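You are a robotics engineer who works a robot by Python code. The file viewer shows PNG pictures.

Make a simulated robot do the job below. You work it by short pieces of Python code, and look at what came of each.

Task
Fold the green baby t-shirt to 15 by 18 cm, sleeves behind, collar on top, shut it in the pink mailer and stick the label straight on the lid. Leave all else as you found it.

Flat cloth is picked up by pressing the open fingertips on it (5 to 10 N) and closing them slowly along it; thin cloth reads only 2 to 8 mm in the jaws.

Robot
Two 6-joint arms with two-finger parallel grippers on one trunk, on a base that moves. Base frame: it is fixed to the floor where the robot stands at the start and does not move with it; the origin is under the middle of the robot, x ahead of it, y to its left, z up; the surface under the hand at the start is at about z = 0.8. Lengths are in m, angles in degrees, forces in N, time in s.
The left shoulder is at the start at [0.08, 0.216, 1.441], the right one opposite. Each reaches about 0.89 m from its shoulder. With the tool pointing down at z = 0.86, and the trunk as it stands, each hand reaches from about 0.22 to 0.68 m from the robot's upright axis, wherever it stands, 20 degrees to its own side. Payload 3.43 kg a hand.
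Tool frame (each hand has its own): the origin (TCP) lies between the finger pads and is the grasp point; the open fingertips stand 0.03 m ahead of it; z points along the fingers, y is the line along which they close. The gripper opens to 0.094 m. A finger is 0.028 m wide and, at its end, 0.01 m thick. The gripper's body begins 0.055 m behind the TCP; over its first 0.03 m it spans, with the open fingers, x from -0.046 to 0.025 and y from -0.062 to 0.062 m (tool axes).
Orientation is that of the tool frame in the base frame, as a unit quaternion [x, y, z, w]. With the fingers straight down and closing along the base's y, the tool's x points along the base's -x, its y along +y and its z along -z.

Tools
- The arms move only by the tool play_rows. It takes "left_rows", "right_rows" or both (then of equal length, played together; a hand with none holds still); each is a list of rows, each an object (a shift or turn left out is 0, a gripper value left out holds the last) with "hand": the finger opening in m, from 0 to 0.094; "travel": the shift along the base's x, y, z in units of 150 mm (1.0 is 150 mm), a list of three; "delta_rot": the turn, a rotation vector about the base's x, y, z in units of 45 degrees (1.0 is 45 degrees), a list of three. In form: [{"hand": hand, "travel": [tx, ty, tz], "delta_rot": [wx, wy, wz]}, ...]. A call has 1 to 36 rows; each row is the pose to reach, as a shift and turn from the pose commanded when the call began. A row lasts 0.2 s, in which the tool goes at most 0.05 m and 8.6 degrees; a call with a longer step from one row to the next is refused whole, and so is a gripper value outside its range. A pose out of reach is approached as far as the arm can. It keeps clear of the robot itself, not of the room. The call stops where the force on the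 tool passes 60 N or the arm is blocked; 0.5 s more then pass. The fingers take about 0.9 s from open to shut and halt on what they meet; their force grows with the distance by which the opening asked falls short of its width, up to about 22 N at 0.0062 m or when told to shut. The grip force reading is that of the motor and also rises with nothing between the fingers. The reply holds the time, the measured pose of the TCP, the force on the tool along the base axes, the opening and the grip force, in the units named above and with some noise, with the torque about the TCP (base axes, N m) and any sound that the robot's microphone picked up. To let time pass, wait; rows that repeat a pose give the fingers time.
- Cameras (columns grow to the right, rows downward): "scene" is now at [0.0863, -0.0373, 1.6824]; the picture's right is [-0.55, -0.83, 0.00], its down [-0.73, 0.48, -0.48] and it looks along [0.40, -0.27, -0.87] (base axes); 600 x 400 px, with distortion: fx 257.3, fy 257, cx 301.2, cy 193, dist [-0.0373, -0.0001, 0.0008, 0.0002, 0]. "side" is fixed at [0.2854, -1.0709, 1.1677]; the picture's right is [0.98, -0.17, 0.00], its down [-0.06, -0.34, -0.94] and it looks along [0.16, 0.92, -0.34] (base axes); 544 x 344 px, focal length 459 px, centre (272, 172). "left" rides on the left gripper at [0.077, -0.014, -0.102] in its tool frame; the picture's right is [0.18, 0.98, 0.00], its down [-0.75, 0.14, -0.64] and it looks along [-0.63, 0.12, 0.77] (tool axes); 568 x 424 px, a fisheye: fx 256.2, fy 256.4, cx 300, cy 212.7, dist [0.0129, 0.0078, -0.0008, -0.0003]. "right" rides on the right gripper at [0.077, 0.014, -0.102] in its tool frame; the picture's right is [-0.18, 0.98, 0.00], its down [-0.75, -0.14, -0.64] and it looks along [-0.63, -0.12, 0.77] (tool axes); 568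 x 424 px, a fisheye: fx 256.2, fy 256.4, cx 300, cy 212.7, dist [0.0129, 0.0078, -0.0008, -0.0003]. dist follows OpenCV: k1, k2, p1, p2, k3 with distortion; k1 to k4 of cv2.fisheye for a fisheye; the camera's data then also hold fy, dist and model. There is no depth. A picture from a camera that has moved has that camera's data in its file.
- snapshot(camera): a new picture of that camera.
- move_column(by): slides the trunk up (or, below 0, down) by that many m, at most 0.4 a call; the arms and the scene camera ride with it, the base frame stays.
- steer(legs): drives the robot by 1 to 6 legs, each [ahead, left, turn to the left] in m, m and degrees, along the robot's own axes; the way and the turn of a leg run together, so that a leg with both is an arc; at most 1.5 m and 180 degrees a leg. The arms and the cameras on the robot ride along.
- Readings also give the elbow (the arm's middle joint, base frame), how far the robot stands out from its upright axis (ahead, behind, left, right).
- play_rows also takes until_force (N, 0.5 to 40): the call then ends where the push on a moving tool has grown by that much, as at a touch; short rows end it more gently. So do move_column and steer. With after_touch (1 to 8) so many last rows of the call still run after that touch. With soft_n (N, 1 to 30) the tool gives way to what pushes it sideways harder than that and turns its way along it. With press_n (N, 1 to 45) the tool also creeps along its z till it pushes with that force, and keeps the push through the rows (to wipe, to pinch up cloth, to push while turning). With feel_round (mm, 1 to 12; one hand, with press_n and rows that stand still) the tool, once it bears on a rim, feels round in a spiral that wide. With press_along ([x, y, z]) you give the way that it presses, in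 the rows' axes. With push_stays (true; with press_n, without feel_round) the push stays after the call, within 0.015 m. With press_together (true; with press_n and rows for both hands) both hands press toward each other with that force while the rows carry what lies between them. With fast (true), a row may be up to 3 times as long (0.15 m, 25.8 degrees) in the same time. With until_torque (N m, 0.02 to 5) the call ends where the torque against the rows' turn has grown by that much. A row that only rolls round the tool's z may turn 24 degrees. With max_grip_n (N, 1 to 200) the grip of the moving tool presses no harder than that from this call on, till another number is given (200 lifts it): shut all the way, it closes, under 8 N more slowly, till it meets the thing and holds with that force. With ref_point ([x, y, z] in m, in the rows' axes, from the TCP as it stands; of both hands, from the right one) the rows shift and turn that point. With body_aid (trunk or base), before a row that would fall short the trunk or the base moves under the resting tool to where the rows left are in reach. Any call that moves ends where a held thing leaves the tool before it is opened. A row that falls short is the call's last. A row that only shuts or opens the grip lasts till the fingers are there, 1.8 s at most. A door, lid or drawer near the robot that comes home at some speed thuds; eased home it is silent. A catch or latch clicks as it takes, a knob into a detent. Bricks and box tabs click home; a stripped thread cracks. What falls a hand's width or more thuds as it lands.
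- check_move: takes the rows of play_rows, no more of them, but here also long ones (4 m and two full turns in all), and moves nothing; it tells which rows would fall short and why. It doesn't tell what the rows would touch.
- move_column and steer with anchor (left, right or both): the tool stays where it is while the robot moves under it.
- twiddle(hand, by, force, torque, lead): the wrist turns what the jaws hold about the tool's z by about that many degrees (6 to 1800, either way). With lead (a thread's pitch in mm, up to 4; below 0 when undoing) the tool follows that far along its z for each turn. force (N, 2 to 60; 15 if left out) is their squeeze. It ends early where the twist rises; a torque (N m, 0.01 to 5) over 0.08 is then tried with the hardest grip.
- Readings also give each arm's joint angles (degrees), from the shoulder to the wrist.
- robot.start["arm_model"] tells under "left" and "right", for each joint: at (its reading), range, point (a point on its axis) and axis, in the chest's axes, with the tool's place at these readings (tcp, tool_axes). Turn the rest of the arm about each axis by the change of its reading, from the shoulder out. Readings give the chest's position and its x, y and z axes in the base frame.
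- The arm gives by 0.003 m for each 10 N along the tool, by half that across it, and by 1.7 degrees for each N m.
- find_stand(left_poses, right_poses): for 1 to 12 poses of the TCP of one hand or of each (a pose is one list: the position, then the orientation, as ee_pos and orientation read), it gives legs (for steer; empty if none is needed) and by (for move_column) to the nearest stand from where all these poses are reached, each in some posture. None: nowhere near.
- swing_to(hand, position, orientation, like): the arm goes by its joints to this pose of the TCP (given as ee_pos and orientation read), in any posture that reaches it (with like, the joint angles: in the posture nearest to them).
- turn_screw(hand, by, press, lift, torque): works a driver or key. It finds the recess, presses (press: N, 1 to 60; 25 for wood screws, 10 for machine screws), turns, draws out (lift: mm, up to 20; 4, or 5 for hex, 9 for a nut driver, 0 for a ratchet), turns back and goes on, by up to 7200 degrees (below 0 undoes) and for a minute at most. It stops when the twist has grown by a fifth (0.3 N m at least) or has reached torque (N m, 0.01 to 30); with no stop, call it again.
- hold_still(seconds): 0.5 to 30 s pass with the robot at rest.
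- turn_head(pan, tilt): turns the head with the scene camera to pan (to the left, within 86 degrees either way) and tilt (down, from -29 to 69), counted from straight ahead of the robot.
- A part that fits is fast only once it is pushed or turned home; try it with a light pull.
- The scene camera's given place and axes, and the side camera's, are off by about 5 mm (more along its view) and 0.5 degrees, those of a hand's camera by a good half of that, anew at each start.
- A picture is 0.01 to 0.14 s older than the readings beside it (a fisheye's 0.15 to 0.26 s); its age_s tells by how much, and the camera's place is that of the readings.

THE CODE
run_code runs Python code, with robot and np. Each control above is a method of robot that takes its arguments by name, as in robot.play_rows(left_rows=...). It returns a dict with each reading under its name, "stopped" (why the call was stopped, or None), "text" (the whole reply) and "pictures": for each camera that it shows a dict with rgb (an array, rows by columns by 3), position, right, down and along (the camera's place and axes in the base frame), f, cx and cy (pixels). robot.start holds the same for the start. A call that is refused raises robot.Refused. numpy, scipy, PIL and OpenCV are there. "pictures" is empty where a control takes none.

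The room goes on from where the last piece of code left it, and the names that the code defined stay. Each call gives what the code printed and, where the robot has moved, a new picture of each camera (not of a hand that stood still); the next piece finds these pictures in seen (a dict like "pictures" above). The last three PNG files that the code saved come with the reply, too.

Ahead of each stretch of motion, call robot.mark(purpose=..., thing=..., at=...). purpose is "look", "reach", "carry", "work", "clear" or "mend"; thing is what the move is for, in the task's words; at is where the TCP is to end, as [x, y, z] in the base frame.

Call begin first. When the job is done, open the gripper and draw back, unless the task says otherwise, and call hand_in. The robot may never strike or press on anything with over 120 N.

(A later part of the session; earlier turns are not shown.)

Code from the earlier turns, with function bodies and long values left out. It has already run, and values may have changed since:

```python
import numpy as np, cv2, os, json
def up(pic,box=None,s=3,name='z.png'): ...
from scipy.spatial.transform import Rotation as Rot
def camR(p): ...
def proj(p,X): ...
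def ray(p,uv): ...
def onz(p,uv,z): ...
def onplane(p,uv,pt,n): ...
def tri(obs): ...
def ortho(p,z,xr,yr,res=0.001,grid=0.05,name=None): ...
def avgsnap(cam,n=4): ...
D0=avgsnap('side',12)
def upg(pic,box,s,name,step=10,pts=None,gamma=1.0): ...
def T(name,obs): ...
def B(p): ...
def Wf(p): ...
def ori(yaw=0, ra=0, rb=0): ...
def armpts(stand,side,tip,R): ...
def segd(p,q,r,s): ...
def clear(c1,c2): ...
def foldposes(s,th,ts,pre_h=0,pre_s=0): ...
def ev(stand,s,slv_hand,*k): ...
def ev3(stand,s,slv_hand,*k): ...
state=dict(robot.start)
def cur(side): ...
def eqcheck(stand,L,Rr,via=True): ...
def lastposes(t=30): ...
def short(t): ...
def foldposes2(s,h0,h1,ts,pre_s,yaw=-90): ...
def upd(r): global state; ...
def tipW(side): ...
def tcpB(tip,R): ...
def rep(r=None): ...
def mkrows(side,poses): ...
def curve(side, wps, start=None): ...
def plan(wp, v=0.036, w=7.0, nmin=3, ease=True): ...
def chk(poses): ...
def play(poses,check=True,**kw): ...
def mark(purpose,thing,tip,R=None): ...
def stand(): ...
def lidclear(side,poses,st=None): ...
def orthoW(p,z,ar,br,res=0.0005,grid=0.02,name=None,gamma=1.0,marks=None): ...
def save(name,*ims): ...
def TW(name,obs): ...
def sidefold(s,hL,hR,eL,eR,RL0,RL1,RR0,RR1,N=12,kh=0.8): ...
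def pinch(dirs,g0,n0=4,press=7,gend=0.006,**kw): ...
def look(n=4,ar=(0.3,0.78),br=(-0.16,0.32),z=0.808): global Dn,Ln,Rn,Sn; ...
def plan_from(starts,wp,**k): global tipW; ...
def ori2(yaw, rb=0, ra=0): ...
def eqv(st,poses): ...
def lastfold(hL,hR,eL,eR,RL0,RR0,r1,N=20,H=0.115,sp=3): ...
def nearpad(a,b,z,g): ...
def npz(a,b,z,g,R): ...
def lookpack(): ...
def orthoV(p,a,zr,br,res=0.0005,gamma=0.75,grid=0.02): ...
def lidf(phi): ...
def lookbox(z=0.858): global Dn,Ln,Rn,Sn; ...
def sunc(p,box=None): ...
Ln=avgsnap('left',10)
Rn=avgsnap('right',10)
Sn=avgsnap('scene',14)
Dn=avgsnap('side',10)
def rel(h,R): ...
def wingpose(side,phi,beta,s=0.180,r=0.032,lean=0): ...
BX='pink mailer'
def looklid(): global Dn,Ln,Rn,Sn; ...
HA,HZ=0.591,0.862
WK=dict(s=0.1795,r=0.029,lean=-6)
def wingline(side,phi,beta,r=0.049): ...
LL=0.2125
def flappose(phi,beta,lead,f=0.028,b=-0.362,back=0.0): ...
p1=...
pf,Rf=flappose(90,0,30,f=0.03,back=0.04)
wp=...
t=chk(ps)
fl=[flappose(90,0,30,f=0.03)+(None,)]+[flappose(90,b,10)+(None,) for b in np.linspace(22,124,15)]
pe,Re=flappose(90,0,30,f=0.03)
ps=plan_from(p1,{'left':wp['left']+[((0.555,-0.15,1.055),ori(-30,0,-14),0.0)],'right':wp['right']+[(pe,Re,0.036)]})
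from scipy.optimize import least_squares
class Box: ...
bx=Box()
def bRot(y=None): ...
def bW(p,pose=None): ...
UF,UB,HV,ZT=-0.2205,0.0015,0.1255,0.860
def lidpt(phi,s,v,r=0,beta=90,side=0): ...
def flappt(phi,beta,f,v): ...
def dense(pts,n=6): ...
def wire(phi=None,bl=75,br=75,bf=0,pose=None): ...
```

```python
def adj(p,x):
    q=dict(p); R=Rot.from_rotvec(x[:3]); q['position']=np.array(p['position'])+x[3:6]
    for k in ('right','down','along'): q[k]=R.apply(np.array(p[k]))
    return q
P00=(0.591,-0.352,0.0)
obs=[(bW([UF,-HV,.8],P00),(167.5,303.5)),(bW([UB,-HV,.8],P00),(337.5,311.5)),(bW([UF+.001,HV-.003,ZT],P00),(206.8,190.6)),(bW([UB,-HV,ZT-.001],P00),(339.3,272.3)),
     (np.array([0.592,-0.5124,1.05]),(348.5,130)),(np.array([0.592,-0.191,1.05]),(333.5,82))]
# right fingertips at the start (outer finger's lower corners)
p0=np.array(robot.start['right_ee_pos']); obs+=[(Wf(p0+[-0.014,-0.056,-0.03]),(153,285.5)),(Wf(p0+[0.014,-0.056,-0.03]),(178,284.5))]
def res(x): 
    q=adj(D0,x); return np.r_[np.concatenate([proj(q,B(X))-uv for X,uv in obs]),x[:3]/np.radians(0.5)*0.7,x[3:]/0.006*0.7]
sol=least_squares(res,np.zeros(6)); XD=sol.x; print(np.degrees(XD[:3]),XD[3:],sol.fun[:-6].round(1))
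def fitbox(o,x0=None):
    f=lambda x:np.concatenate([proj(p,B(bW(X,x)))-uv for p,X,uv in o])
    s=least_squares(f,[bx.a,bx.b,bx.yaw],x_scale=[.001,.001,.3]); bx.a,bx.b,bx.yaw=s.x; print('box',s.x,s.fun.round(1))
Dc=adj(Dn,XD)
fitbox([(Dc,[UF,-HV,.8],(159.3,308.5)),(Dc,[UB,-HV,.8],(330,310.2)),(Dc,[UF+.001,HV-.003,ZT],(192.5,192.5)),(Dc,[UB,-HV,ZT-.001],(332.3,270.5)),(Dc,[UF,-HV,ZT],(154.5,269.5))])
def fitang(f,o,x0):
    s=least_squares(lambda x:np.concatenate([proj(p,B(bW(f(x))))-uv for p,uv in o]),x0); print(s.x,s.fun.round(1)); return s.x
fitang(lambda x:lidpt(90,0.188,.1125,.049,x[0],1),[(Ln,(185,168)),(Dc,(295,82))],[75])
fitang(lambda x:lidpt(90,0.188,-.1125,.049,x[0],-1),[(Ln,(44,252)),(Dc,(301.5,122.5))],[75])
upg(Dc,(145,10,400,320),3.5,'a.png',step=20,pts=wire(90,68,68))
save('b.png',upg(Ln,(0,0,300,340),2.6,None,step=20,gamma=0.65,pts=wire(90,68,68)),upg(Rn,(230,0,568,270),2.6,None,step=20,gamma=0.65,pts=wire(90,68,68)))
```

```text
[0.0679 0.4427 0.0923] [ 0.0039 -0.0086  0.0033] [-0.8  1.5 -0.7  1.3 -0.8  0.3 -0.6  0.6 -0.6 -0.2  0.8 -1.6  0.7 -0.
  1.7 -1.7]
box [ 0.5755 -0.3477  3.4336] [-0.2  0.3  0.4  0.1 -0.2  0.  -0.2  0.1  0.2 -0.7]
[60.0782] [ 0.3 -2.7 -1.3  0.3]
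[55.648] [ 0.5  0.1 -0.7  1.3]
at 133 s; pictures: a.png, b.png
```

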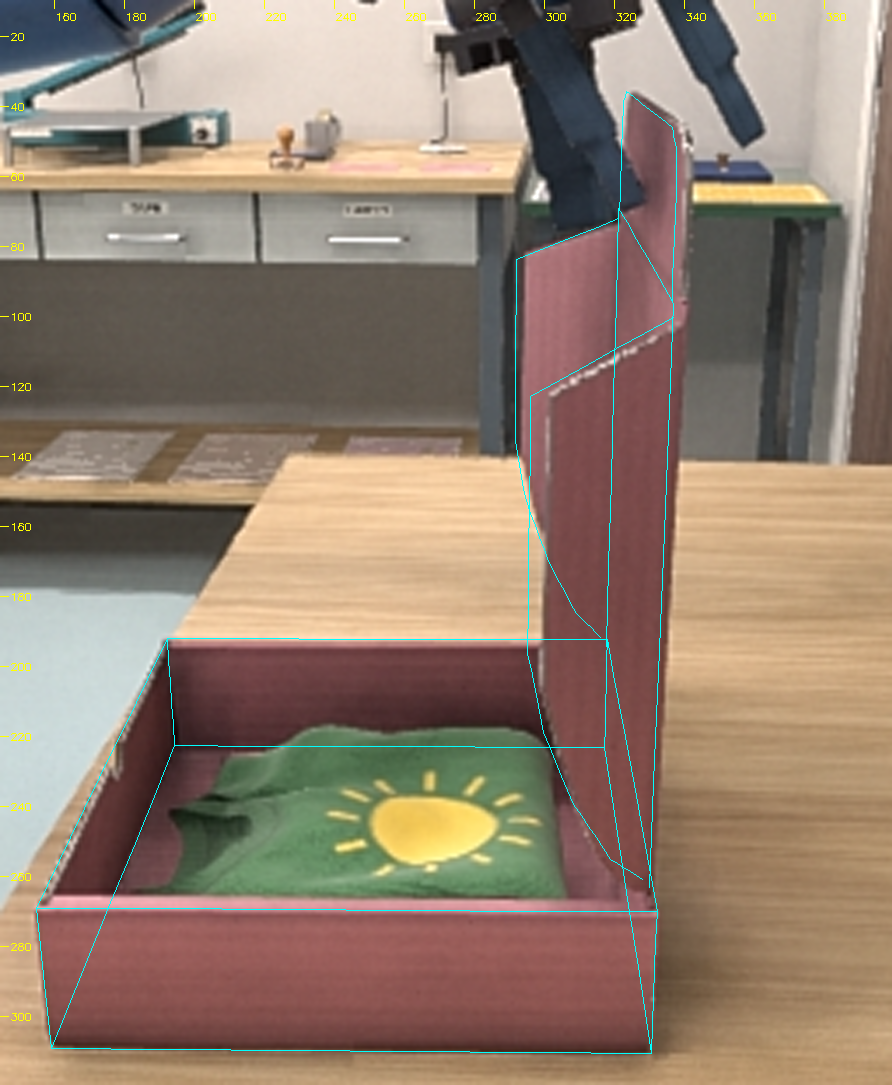

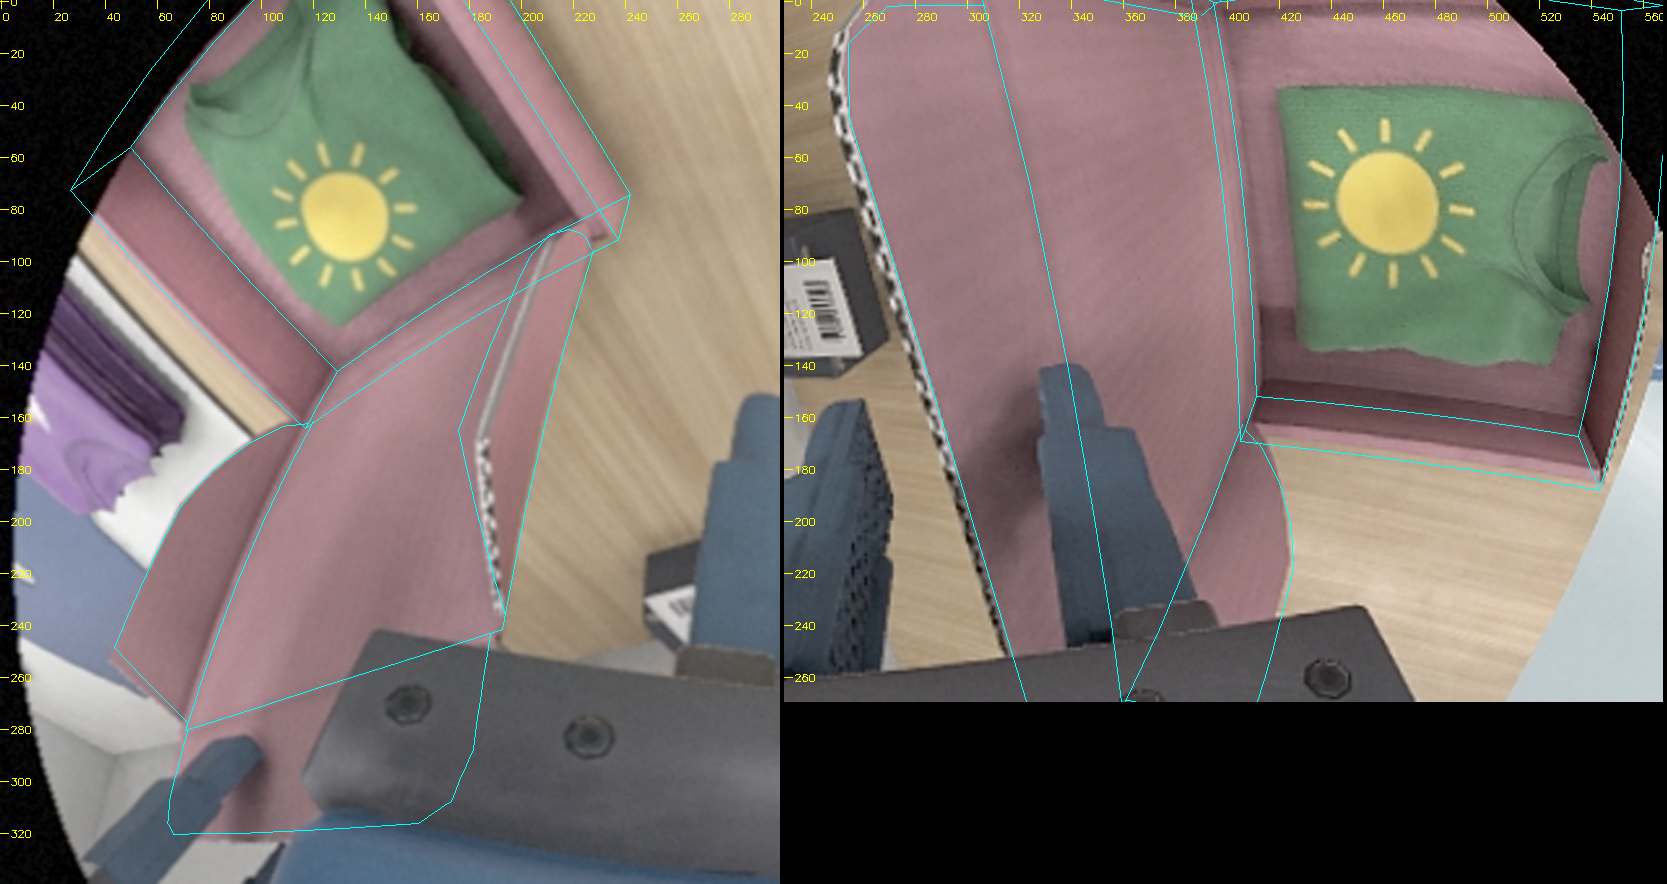

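```python
looklid(); rep()
print(stand())
from PIL import Image
def im(p,s=1.6): 
    a=Image.fromarray(np.clip(p['rgb'],0,255).astype(np.uint8)); return a.resize((int(a.width*s),int(a.height*s)),Image.LANCZOS)
W_=Image.new('RGB',(1880,1360)); W_.paste(im(Sn),(0,0)); W_.paste(im(Dn),(970,0)); W_.paste(im(Ln),(0,660)); W_.paste(im(Rn),(970,660)); W_.save('all.png')
```

```text
left tip [ 0.5551 -0.1498  1.0552] z [ 0.24  0.   -0.97] gap 0.0 gripF 16.4 F [-1.7  0.9  0.5]
  right tip [ 0.5911 -0.3618  1.1042] z [ 0.5  -0.   -0.87] gap 0.036 gripF 0.1 F [ 0.3 -1.2 -0.6]
(np.float64(0.016715326744902562), np.float64(-0.3478440711753057), -0.8000000000000007, 1.5065)
at 133 s; pictures: all.png
```

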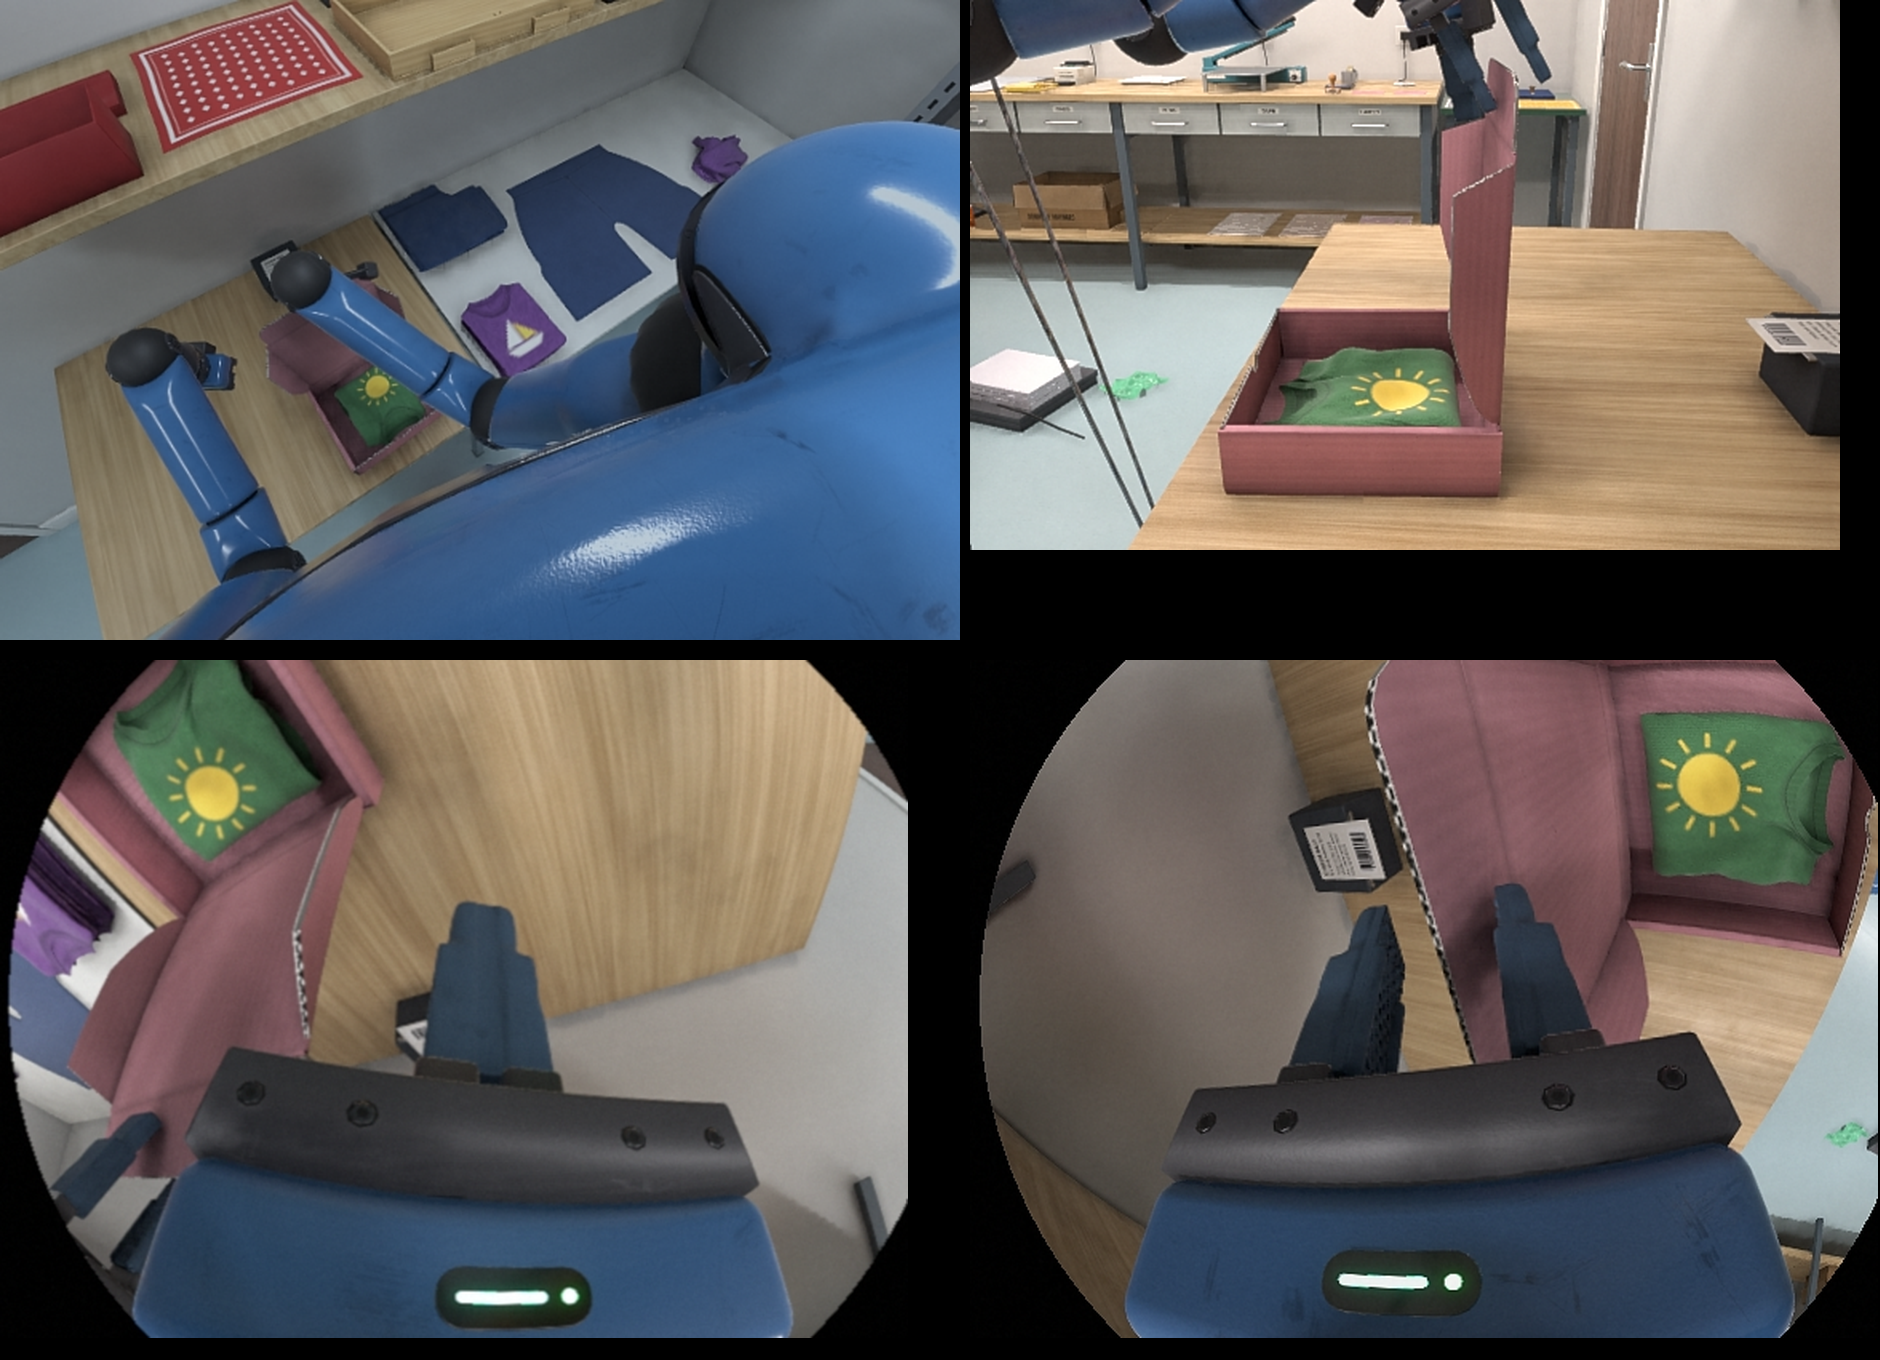

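```python
Wr=wire(90,60,56,0)
a=upg(Rn,(200,0,568,280),3,None,20,Wr,0.8); b=upg(adj(Dn,XD),(140,0,400,320),3,None,20,Wr,0.8)
save('a.png',a,b)
upg(Ln,(0,0,280,340),3,'b.png',20,Wr,0.8);
```

```text
at 133 s; pictures: a.png, b.png
```

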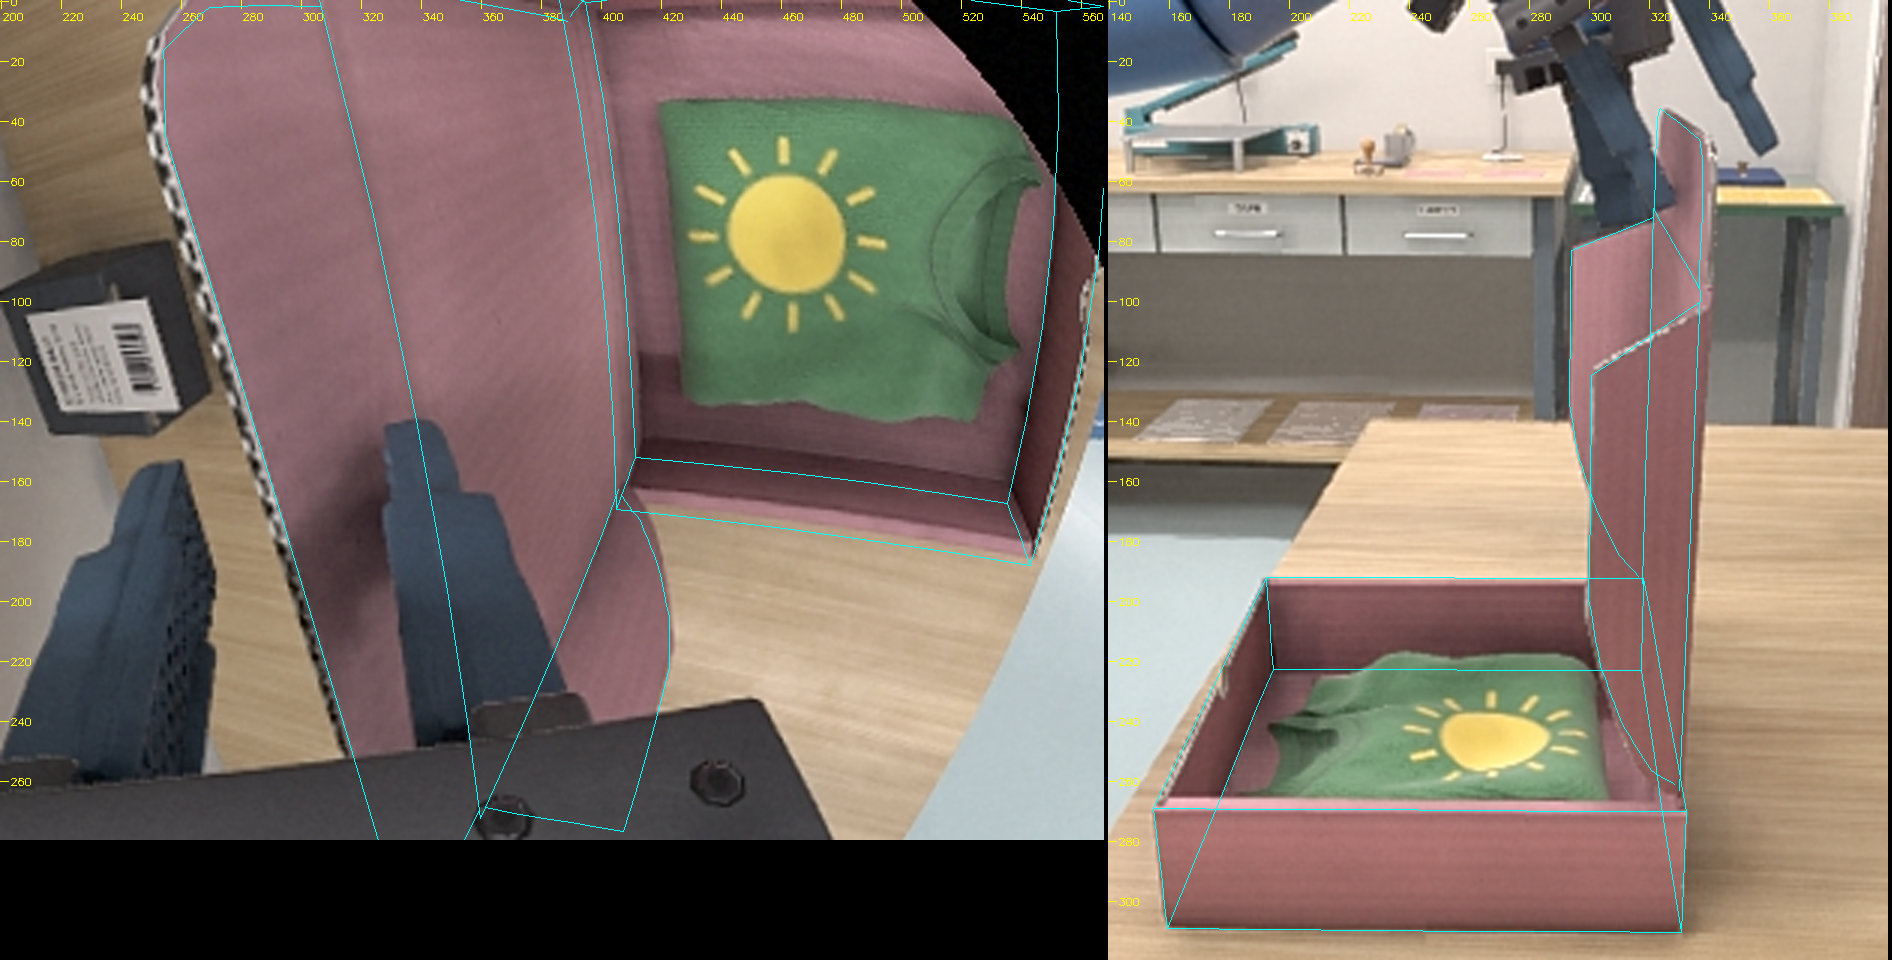

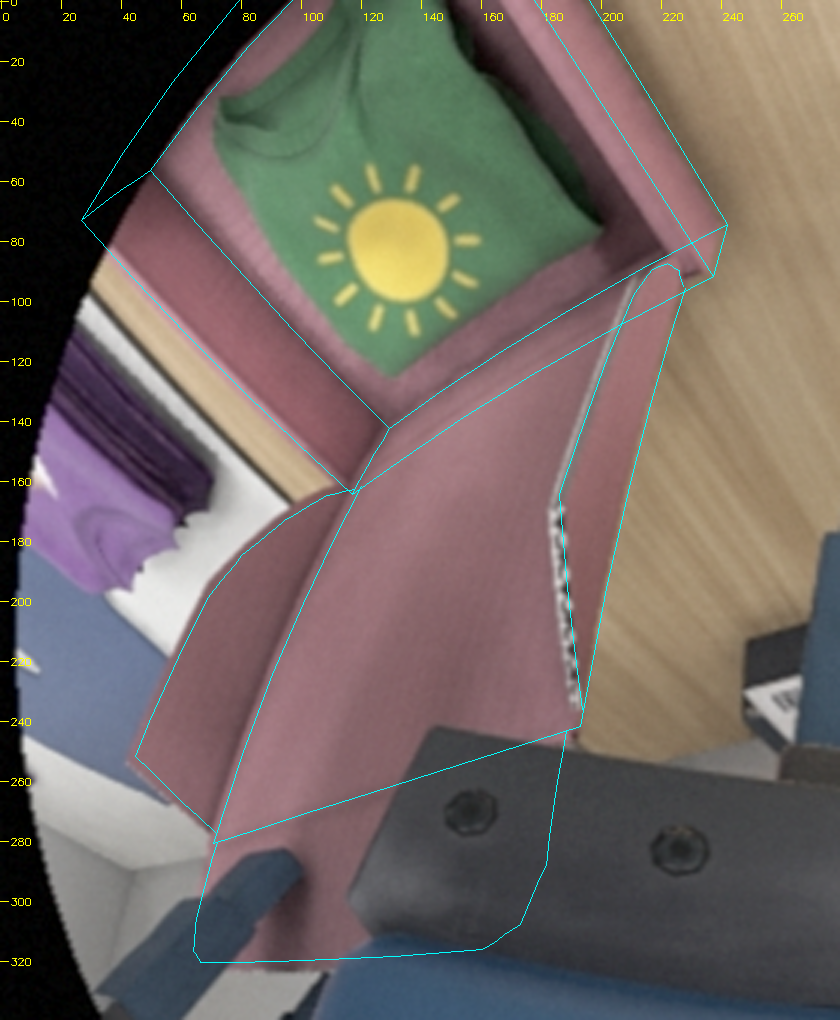

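```python
def flapB(phi,beta,lead,f=0.028,v=-0.012,back=0.0,up=0.0):
    R=bRot()*ori(90,0,-((90-phi)+beta+lead)); es,n=lidf(phi); b=np.radians(beta)
    out=np.sin(b)*es-np.cos(b)*n   # outer normal of the flap
    return bW(flappt(phi,beta,f,v)+up*out)-back*R.apply([0,0,1]),R
for phiE,bE in ((90,120),(95,122),(98,124)):
    wps=[(*flapB(90,10,19),0.016),(*flapB(90,26,10),0.007)]
    for be in np.linspace(38,bE,8): wps.append((*flapB(90+(phiE-90)*max(0,(be-70)/(bE-70)),be,10),0.007))
    P=plan({'right':wps},w=6.5); print(phiE,bE,len(P['right']),short(chk(P)), P['right'][-1][0], P['right'][-1][0]-0.235*P['right'][-1][1].apply([0,0,1]))
print(state['right_joints'] if 'right_joints' in state else [k for k in state])
```

```text
90 120 18 ok [ 0.5521 -0.3611  1.0605] [ 0.3724 -0.3719  0.9094]
95 122 18 ok [ 0.5699 -0.3601  1.061 ] [ 0.3825 -0.3713  0.9196]
98 124 17 ok [ 0.5807 -0.3594  1.0602] [ 0.3909 -0.3708  0.922 ]
['stopped', 'text', 'clock', 'left_ee_pos', 'left_orientation', 'left_contact_force', 'left_ft_torque', 'left_finger_gap', 'left_gripper_force', 'left_joint angles', 'left_elbow', 'right_ee_pos', 'right_orientation', 'right_contact_force', 'right_ft_torque', 'right_finger_gap', 'right_gripper_force', 'right_joint angles', 'right_elbow', 'trunk travel left (down, up)', 'robot x, y, heading', 'stands out', 'chest position', 'chest axes', 'head pan, tilt', 'pictures', 'arm_model', "left joints allow a turn about the tool's z of", "right joints allow a turn about the tool's z of", 'left_mean force', 'right_mean force']
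at 133 s; pictures: scene, side
```

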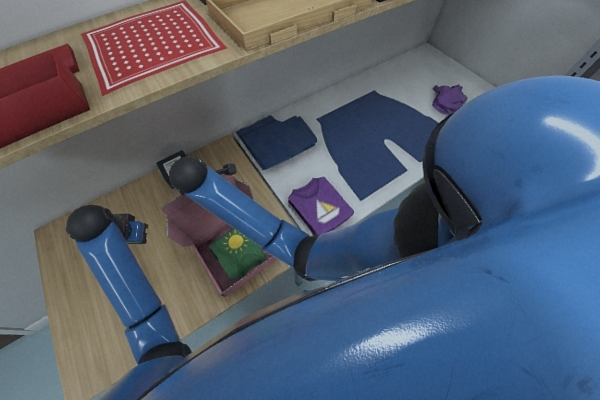

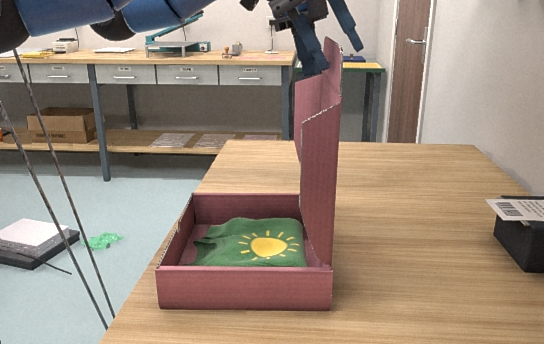

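```python
phiE,bE=95,122
wps=[(*flapB(90,10,19),0.016),(*flapB(90,26,10),0.007)]
for be in np.linspace(38,bE,8): wps.append((*flapB(90+(phiE-90)*max(0,(be-70)/(bE-70)),be,10),0.007))
P=plan({'right':wps},w=6.0)
mark('work','pink mailer: crease the tuck flap',*wps[-1][:2])
r=play(P); print(r['right_ft_torque'],state['right_joint angles'],state['chest position'])
looklid(); Wr=wire(phiE,60,56,bE)
a=upg(Rn,(150,0,568,300),2,None,20,Wr,0.8); b=upg(adj(Dn,XD),(100,0,400,320),3,None,20,Wr,0.8)
save('a.png',a,b)
```

```text
stopped: stopped in row 13 (right hand): the held thing left the tool; the commanded pose is now the measured one | clock 136.2 | ["right joints allow a turn about the tool's z of: [160.0, -180.0]", 'stopped in row 13 (right hand): the held thing left the tool; the commanded pose is now the measured one']
  left tip [ 0.5547 -0.1497  1.0555] z [ 0.24  0.   -0.97] gap 0.0 gripF 16.3 F [-1.3  1.2  0.5]
  right tip [ 0.5529 -0.3613  1.0794] z [1.   0.06 0.03] gap 0.008 gripF 3.3 F [ 0.5 -4.9  1.4]
[0.1, 0.15, 1.0] [-40.9, -8.9, 0.0, 92.9, -100.5, -37.7, 11.9] [-0.0716, -0.3422, 1.5066]
at 136 s; pictures: scene, right, side, a.png
```

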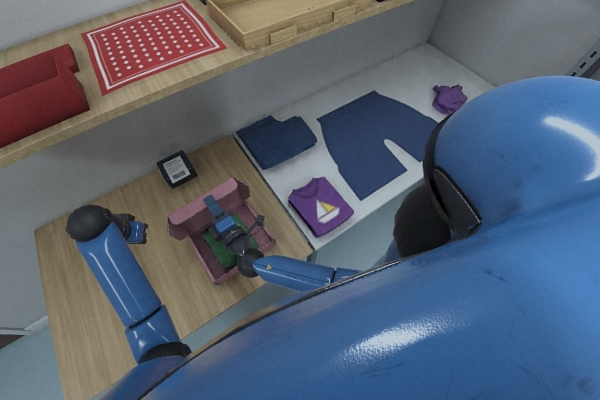

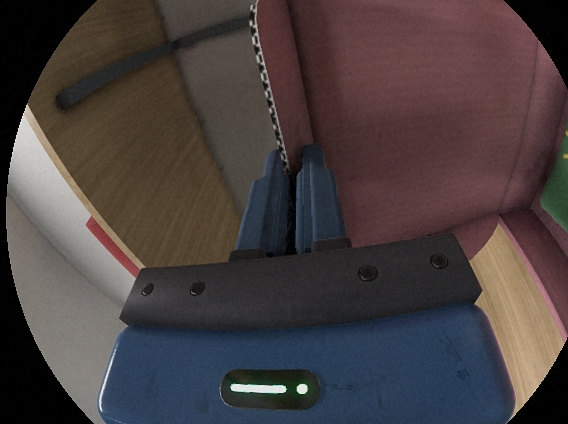

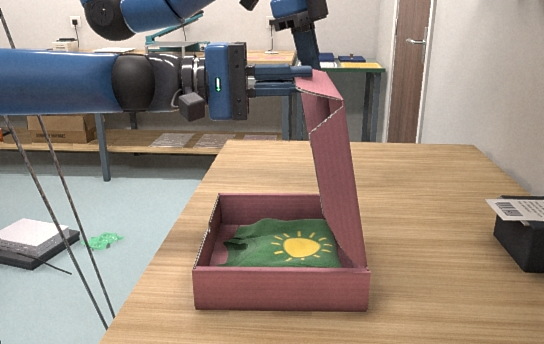

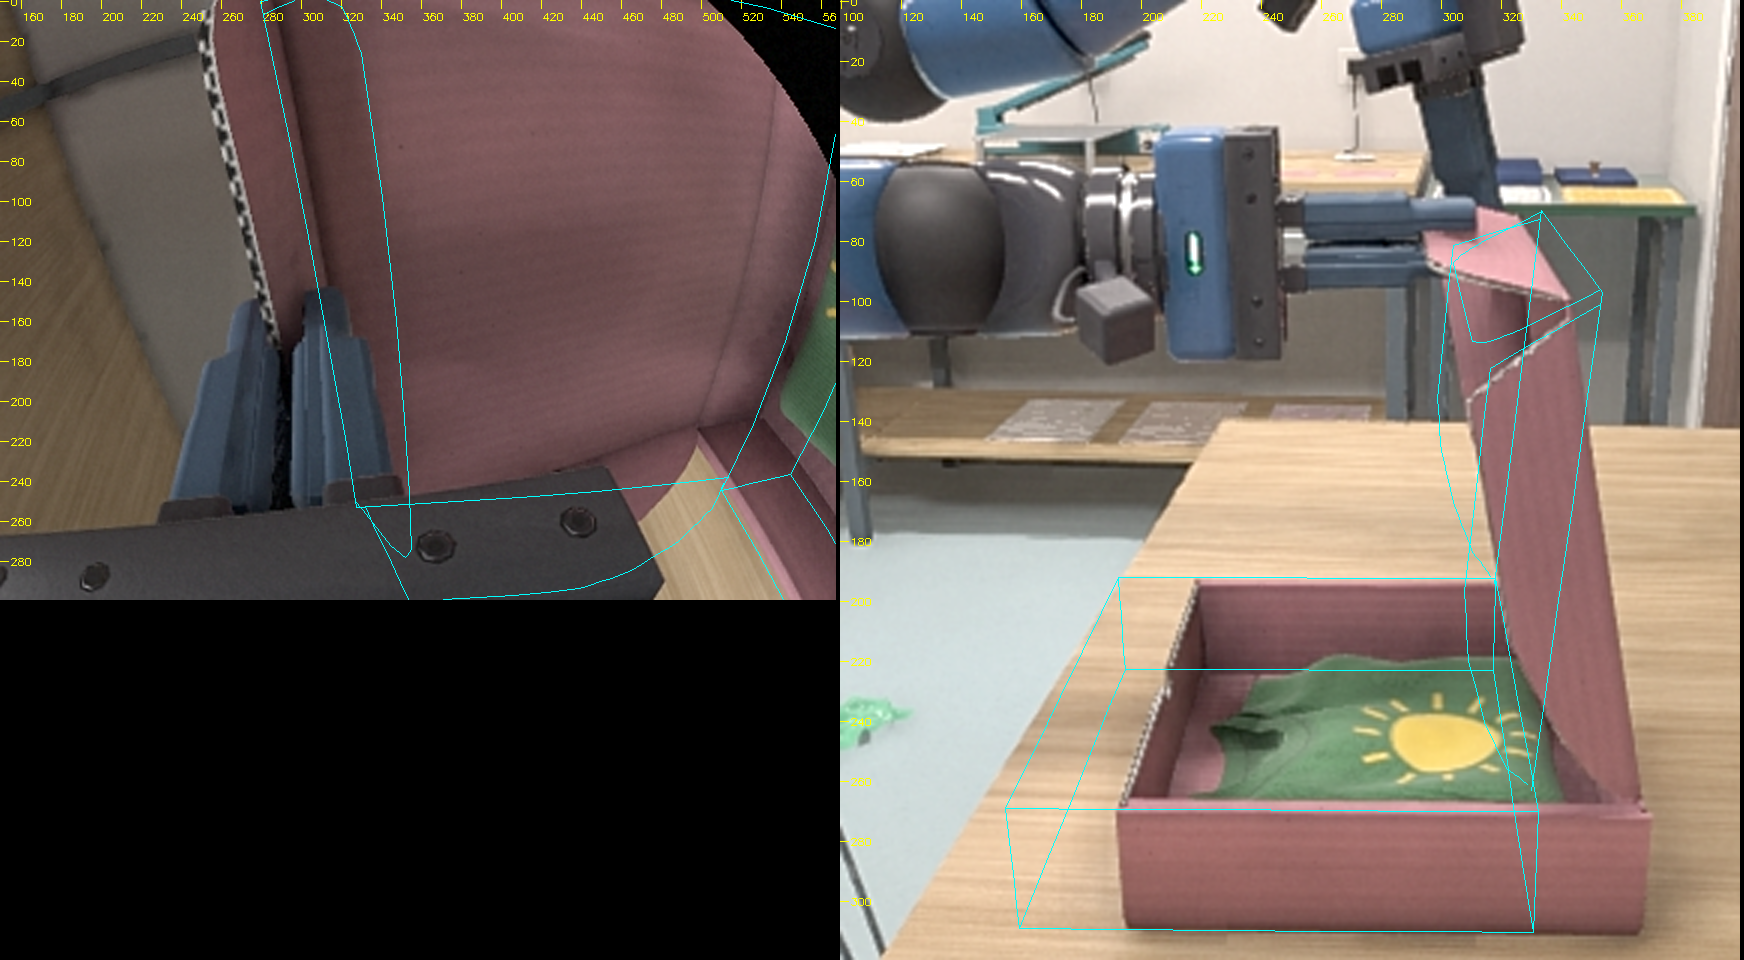

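```python
Da=adj(Dn,XD)
upg(Da,(180,50,390,325),5,'a.png',10,None,0.8); upg(Ln,(0,0,330,340),3.5,'b.png',10,None,0.8); upg(Sn,(150,160,300,300),7,'c.png',10,None,0.8);
```

```text
at 136 s; pictures: a.png, b.png, c.png
```

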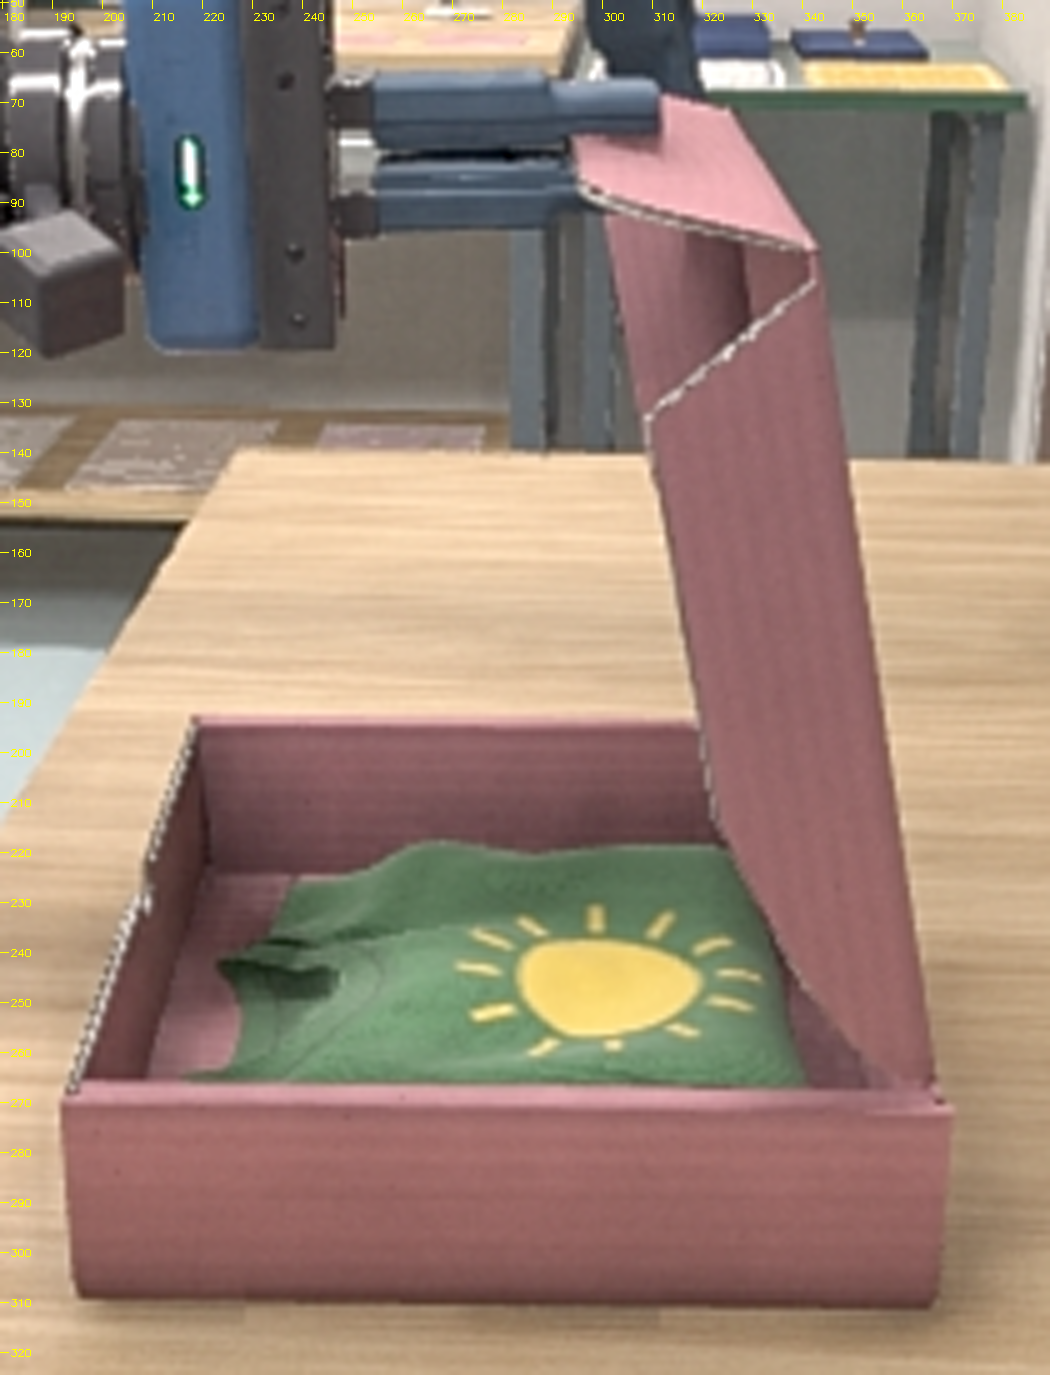

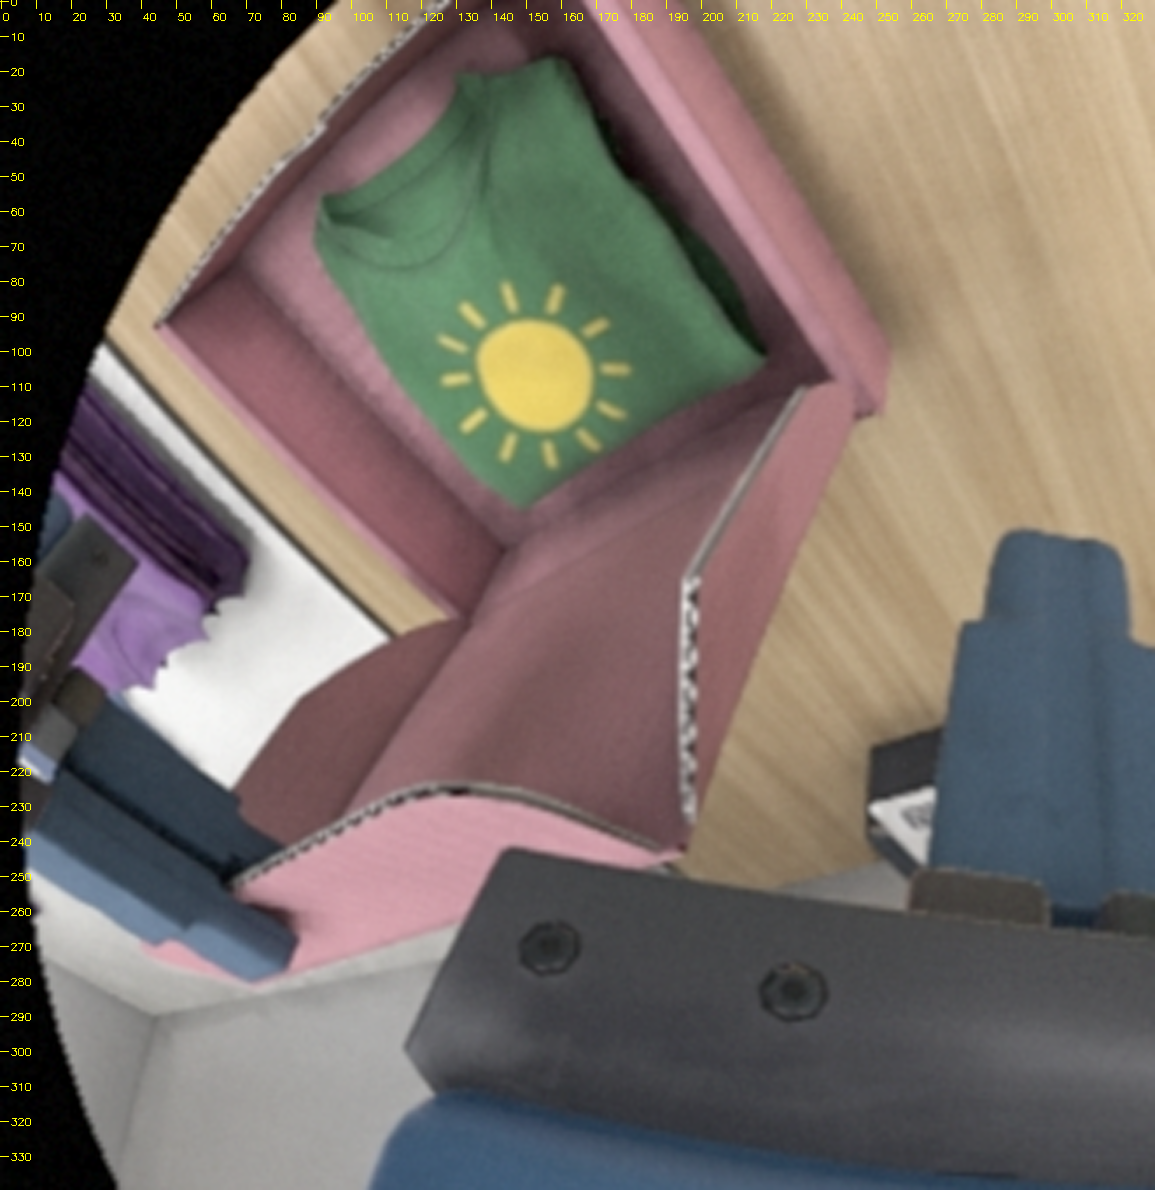

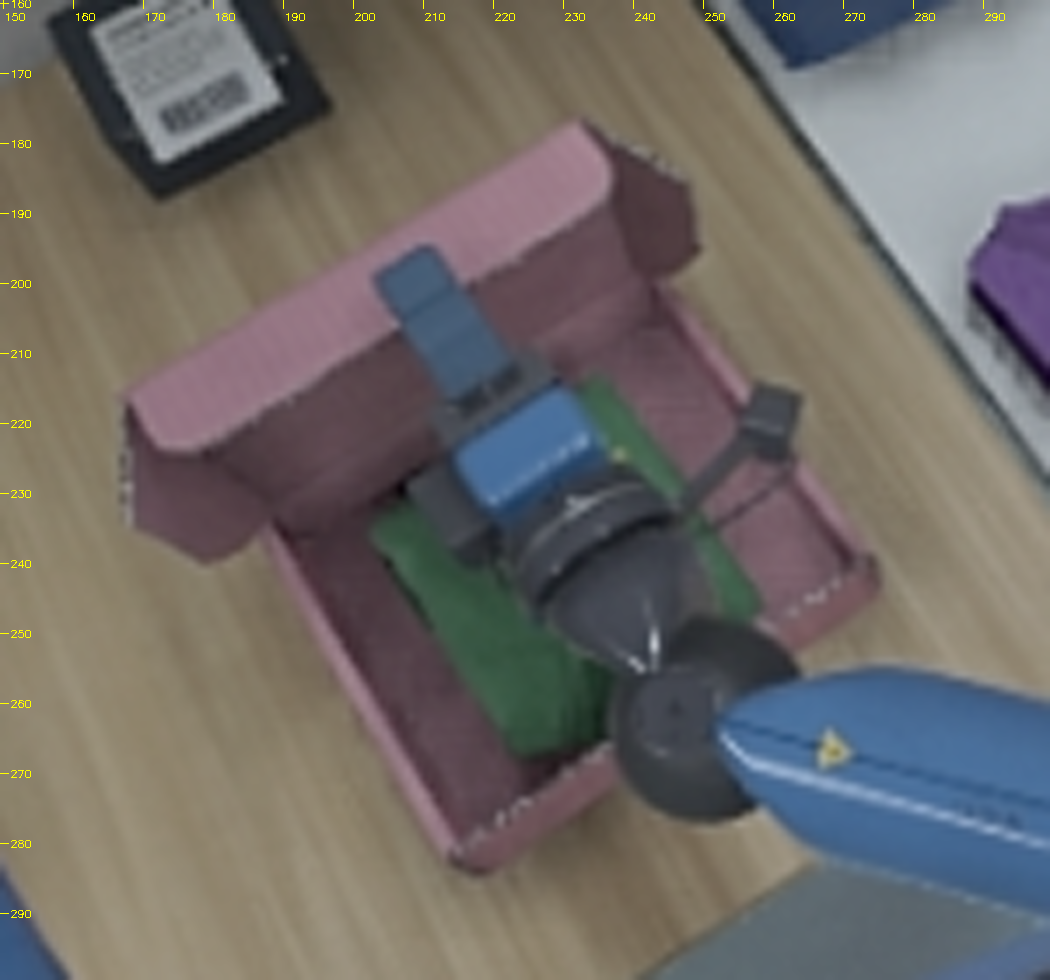

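```python
fitbox([(Da,[UF,-HV,ZT],(191.3,269)),(Da,[UB,-HV,ZT],(369.8,270.5)),(Da,[UF,-HV,.8],(194.5,309)),(Da,[UB,-HV,.8],(366.3,311)),(Da,[UF,HV,ZT],(217.7,192.5)),
        (Ln,[UB,HV,ZT],(250,117)),(Ln,[UF,-HV,ZT],(43.5,92.5)),(Ln,[UB,HV,.8],(254,100))])
ph=fitang(lambda x:lidpt(x[0],LL,-.1125),[(Da,(342.3,100))],[78])
fitang(lambda x:lidpt(x[0],LL,.1125),[(Da,(325,71)),(Ln,(195,244))],[78])
be=fitang(lambda x:flappt(ph[0],x[0],.034,-.108),[(Da,(309,92.5))],[60])
Wr=wire(ph[0],60,56,be[0])
save('a.png',upg(Da,(180,50,390,325),3.5,None,10,Wr,0.8),upg(Ln,(0,0,330,340),3,None,10,Wr,0.8))
t,R=tipW('right'); q=bRot().inv().apply(t-[bx.a,bx.b,0]); C=lidpt(ph[0],LL,q[1]); print(q,q-C,np.linalg.norm(q-C))
```

```text
box [ 0.6212 -0.3472  3.398 ] [-0.9  1.  -0.6  0.6 -0.9  1.1 -0.1  0.6 -0.  -0.1  2.4  1.6  0.5  1.
  0.9 -1.4]
[79.2644] [-0.  -0.3]
[79.3339] [ 0.3  0.5  2.1 -2.2]
[68.0786] [2.9 0.7]
[-0.069  -0.0101  1.0794] [-0.0294  0.      0.0087] 0.0306474602233448
at 136 s; pictures: a.png
```

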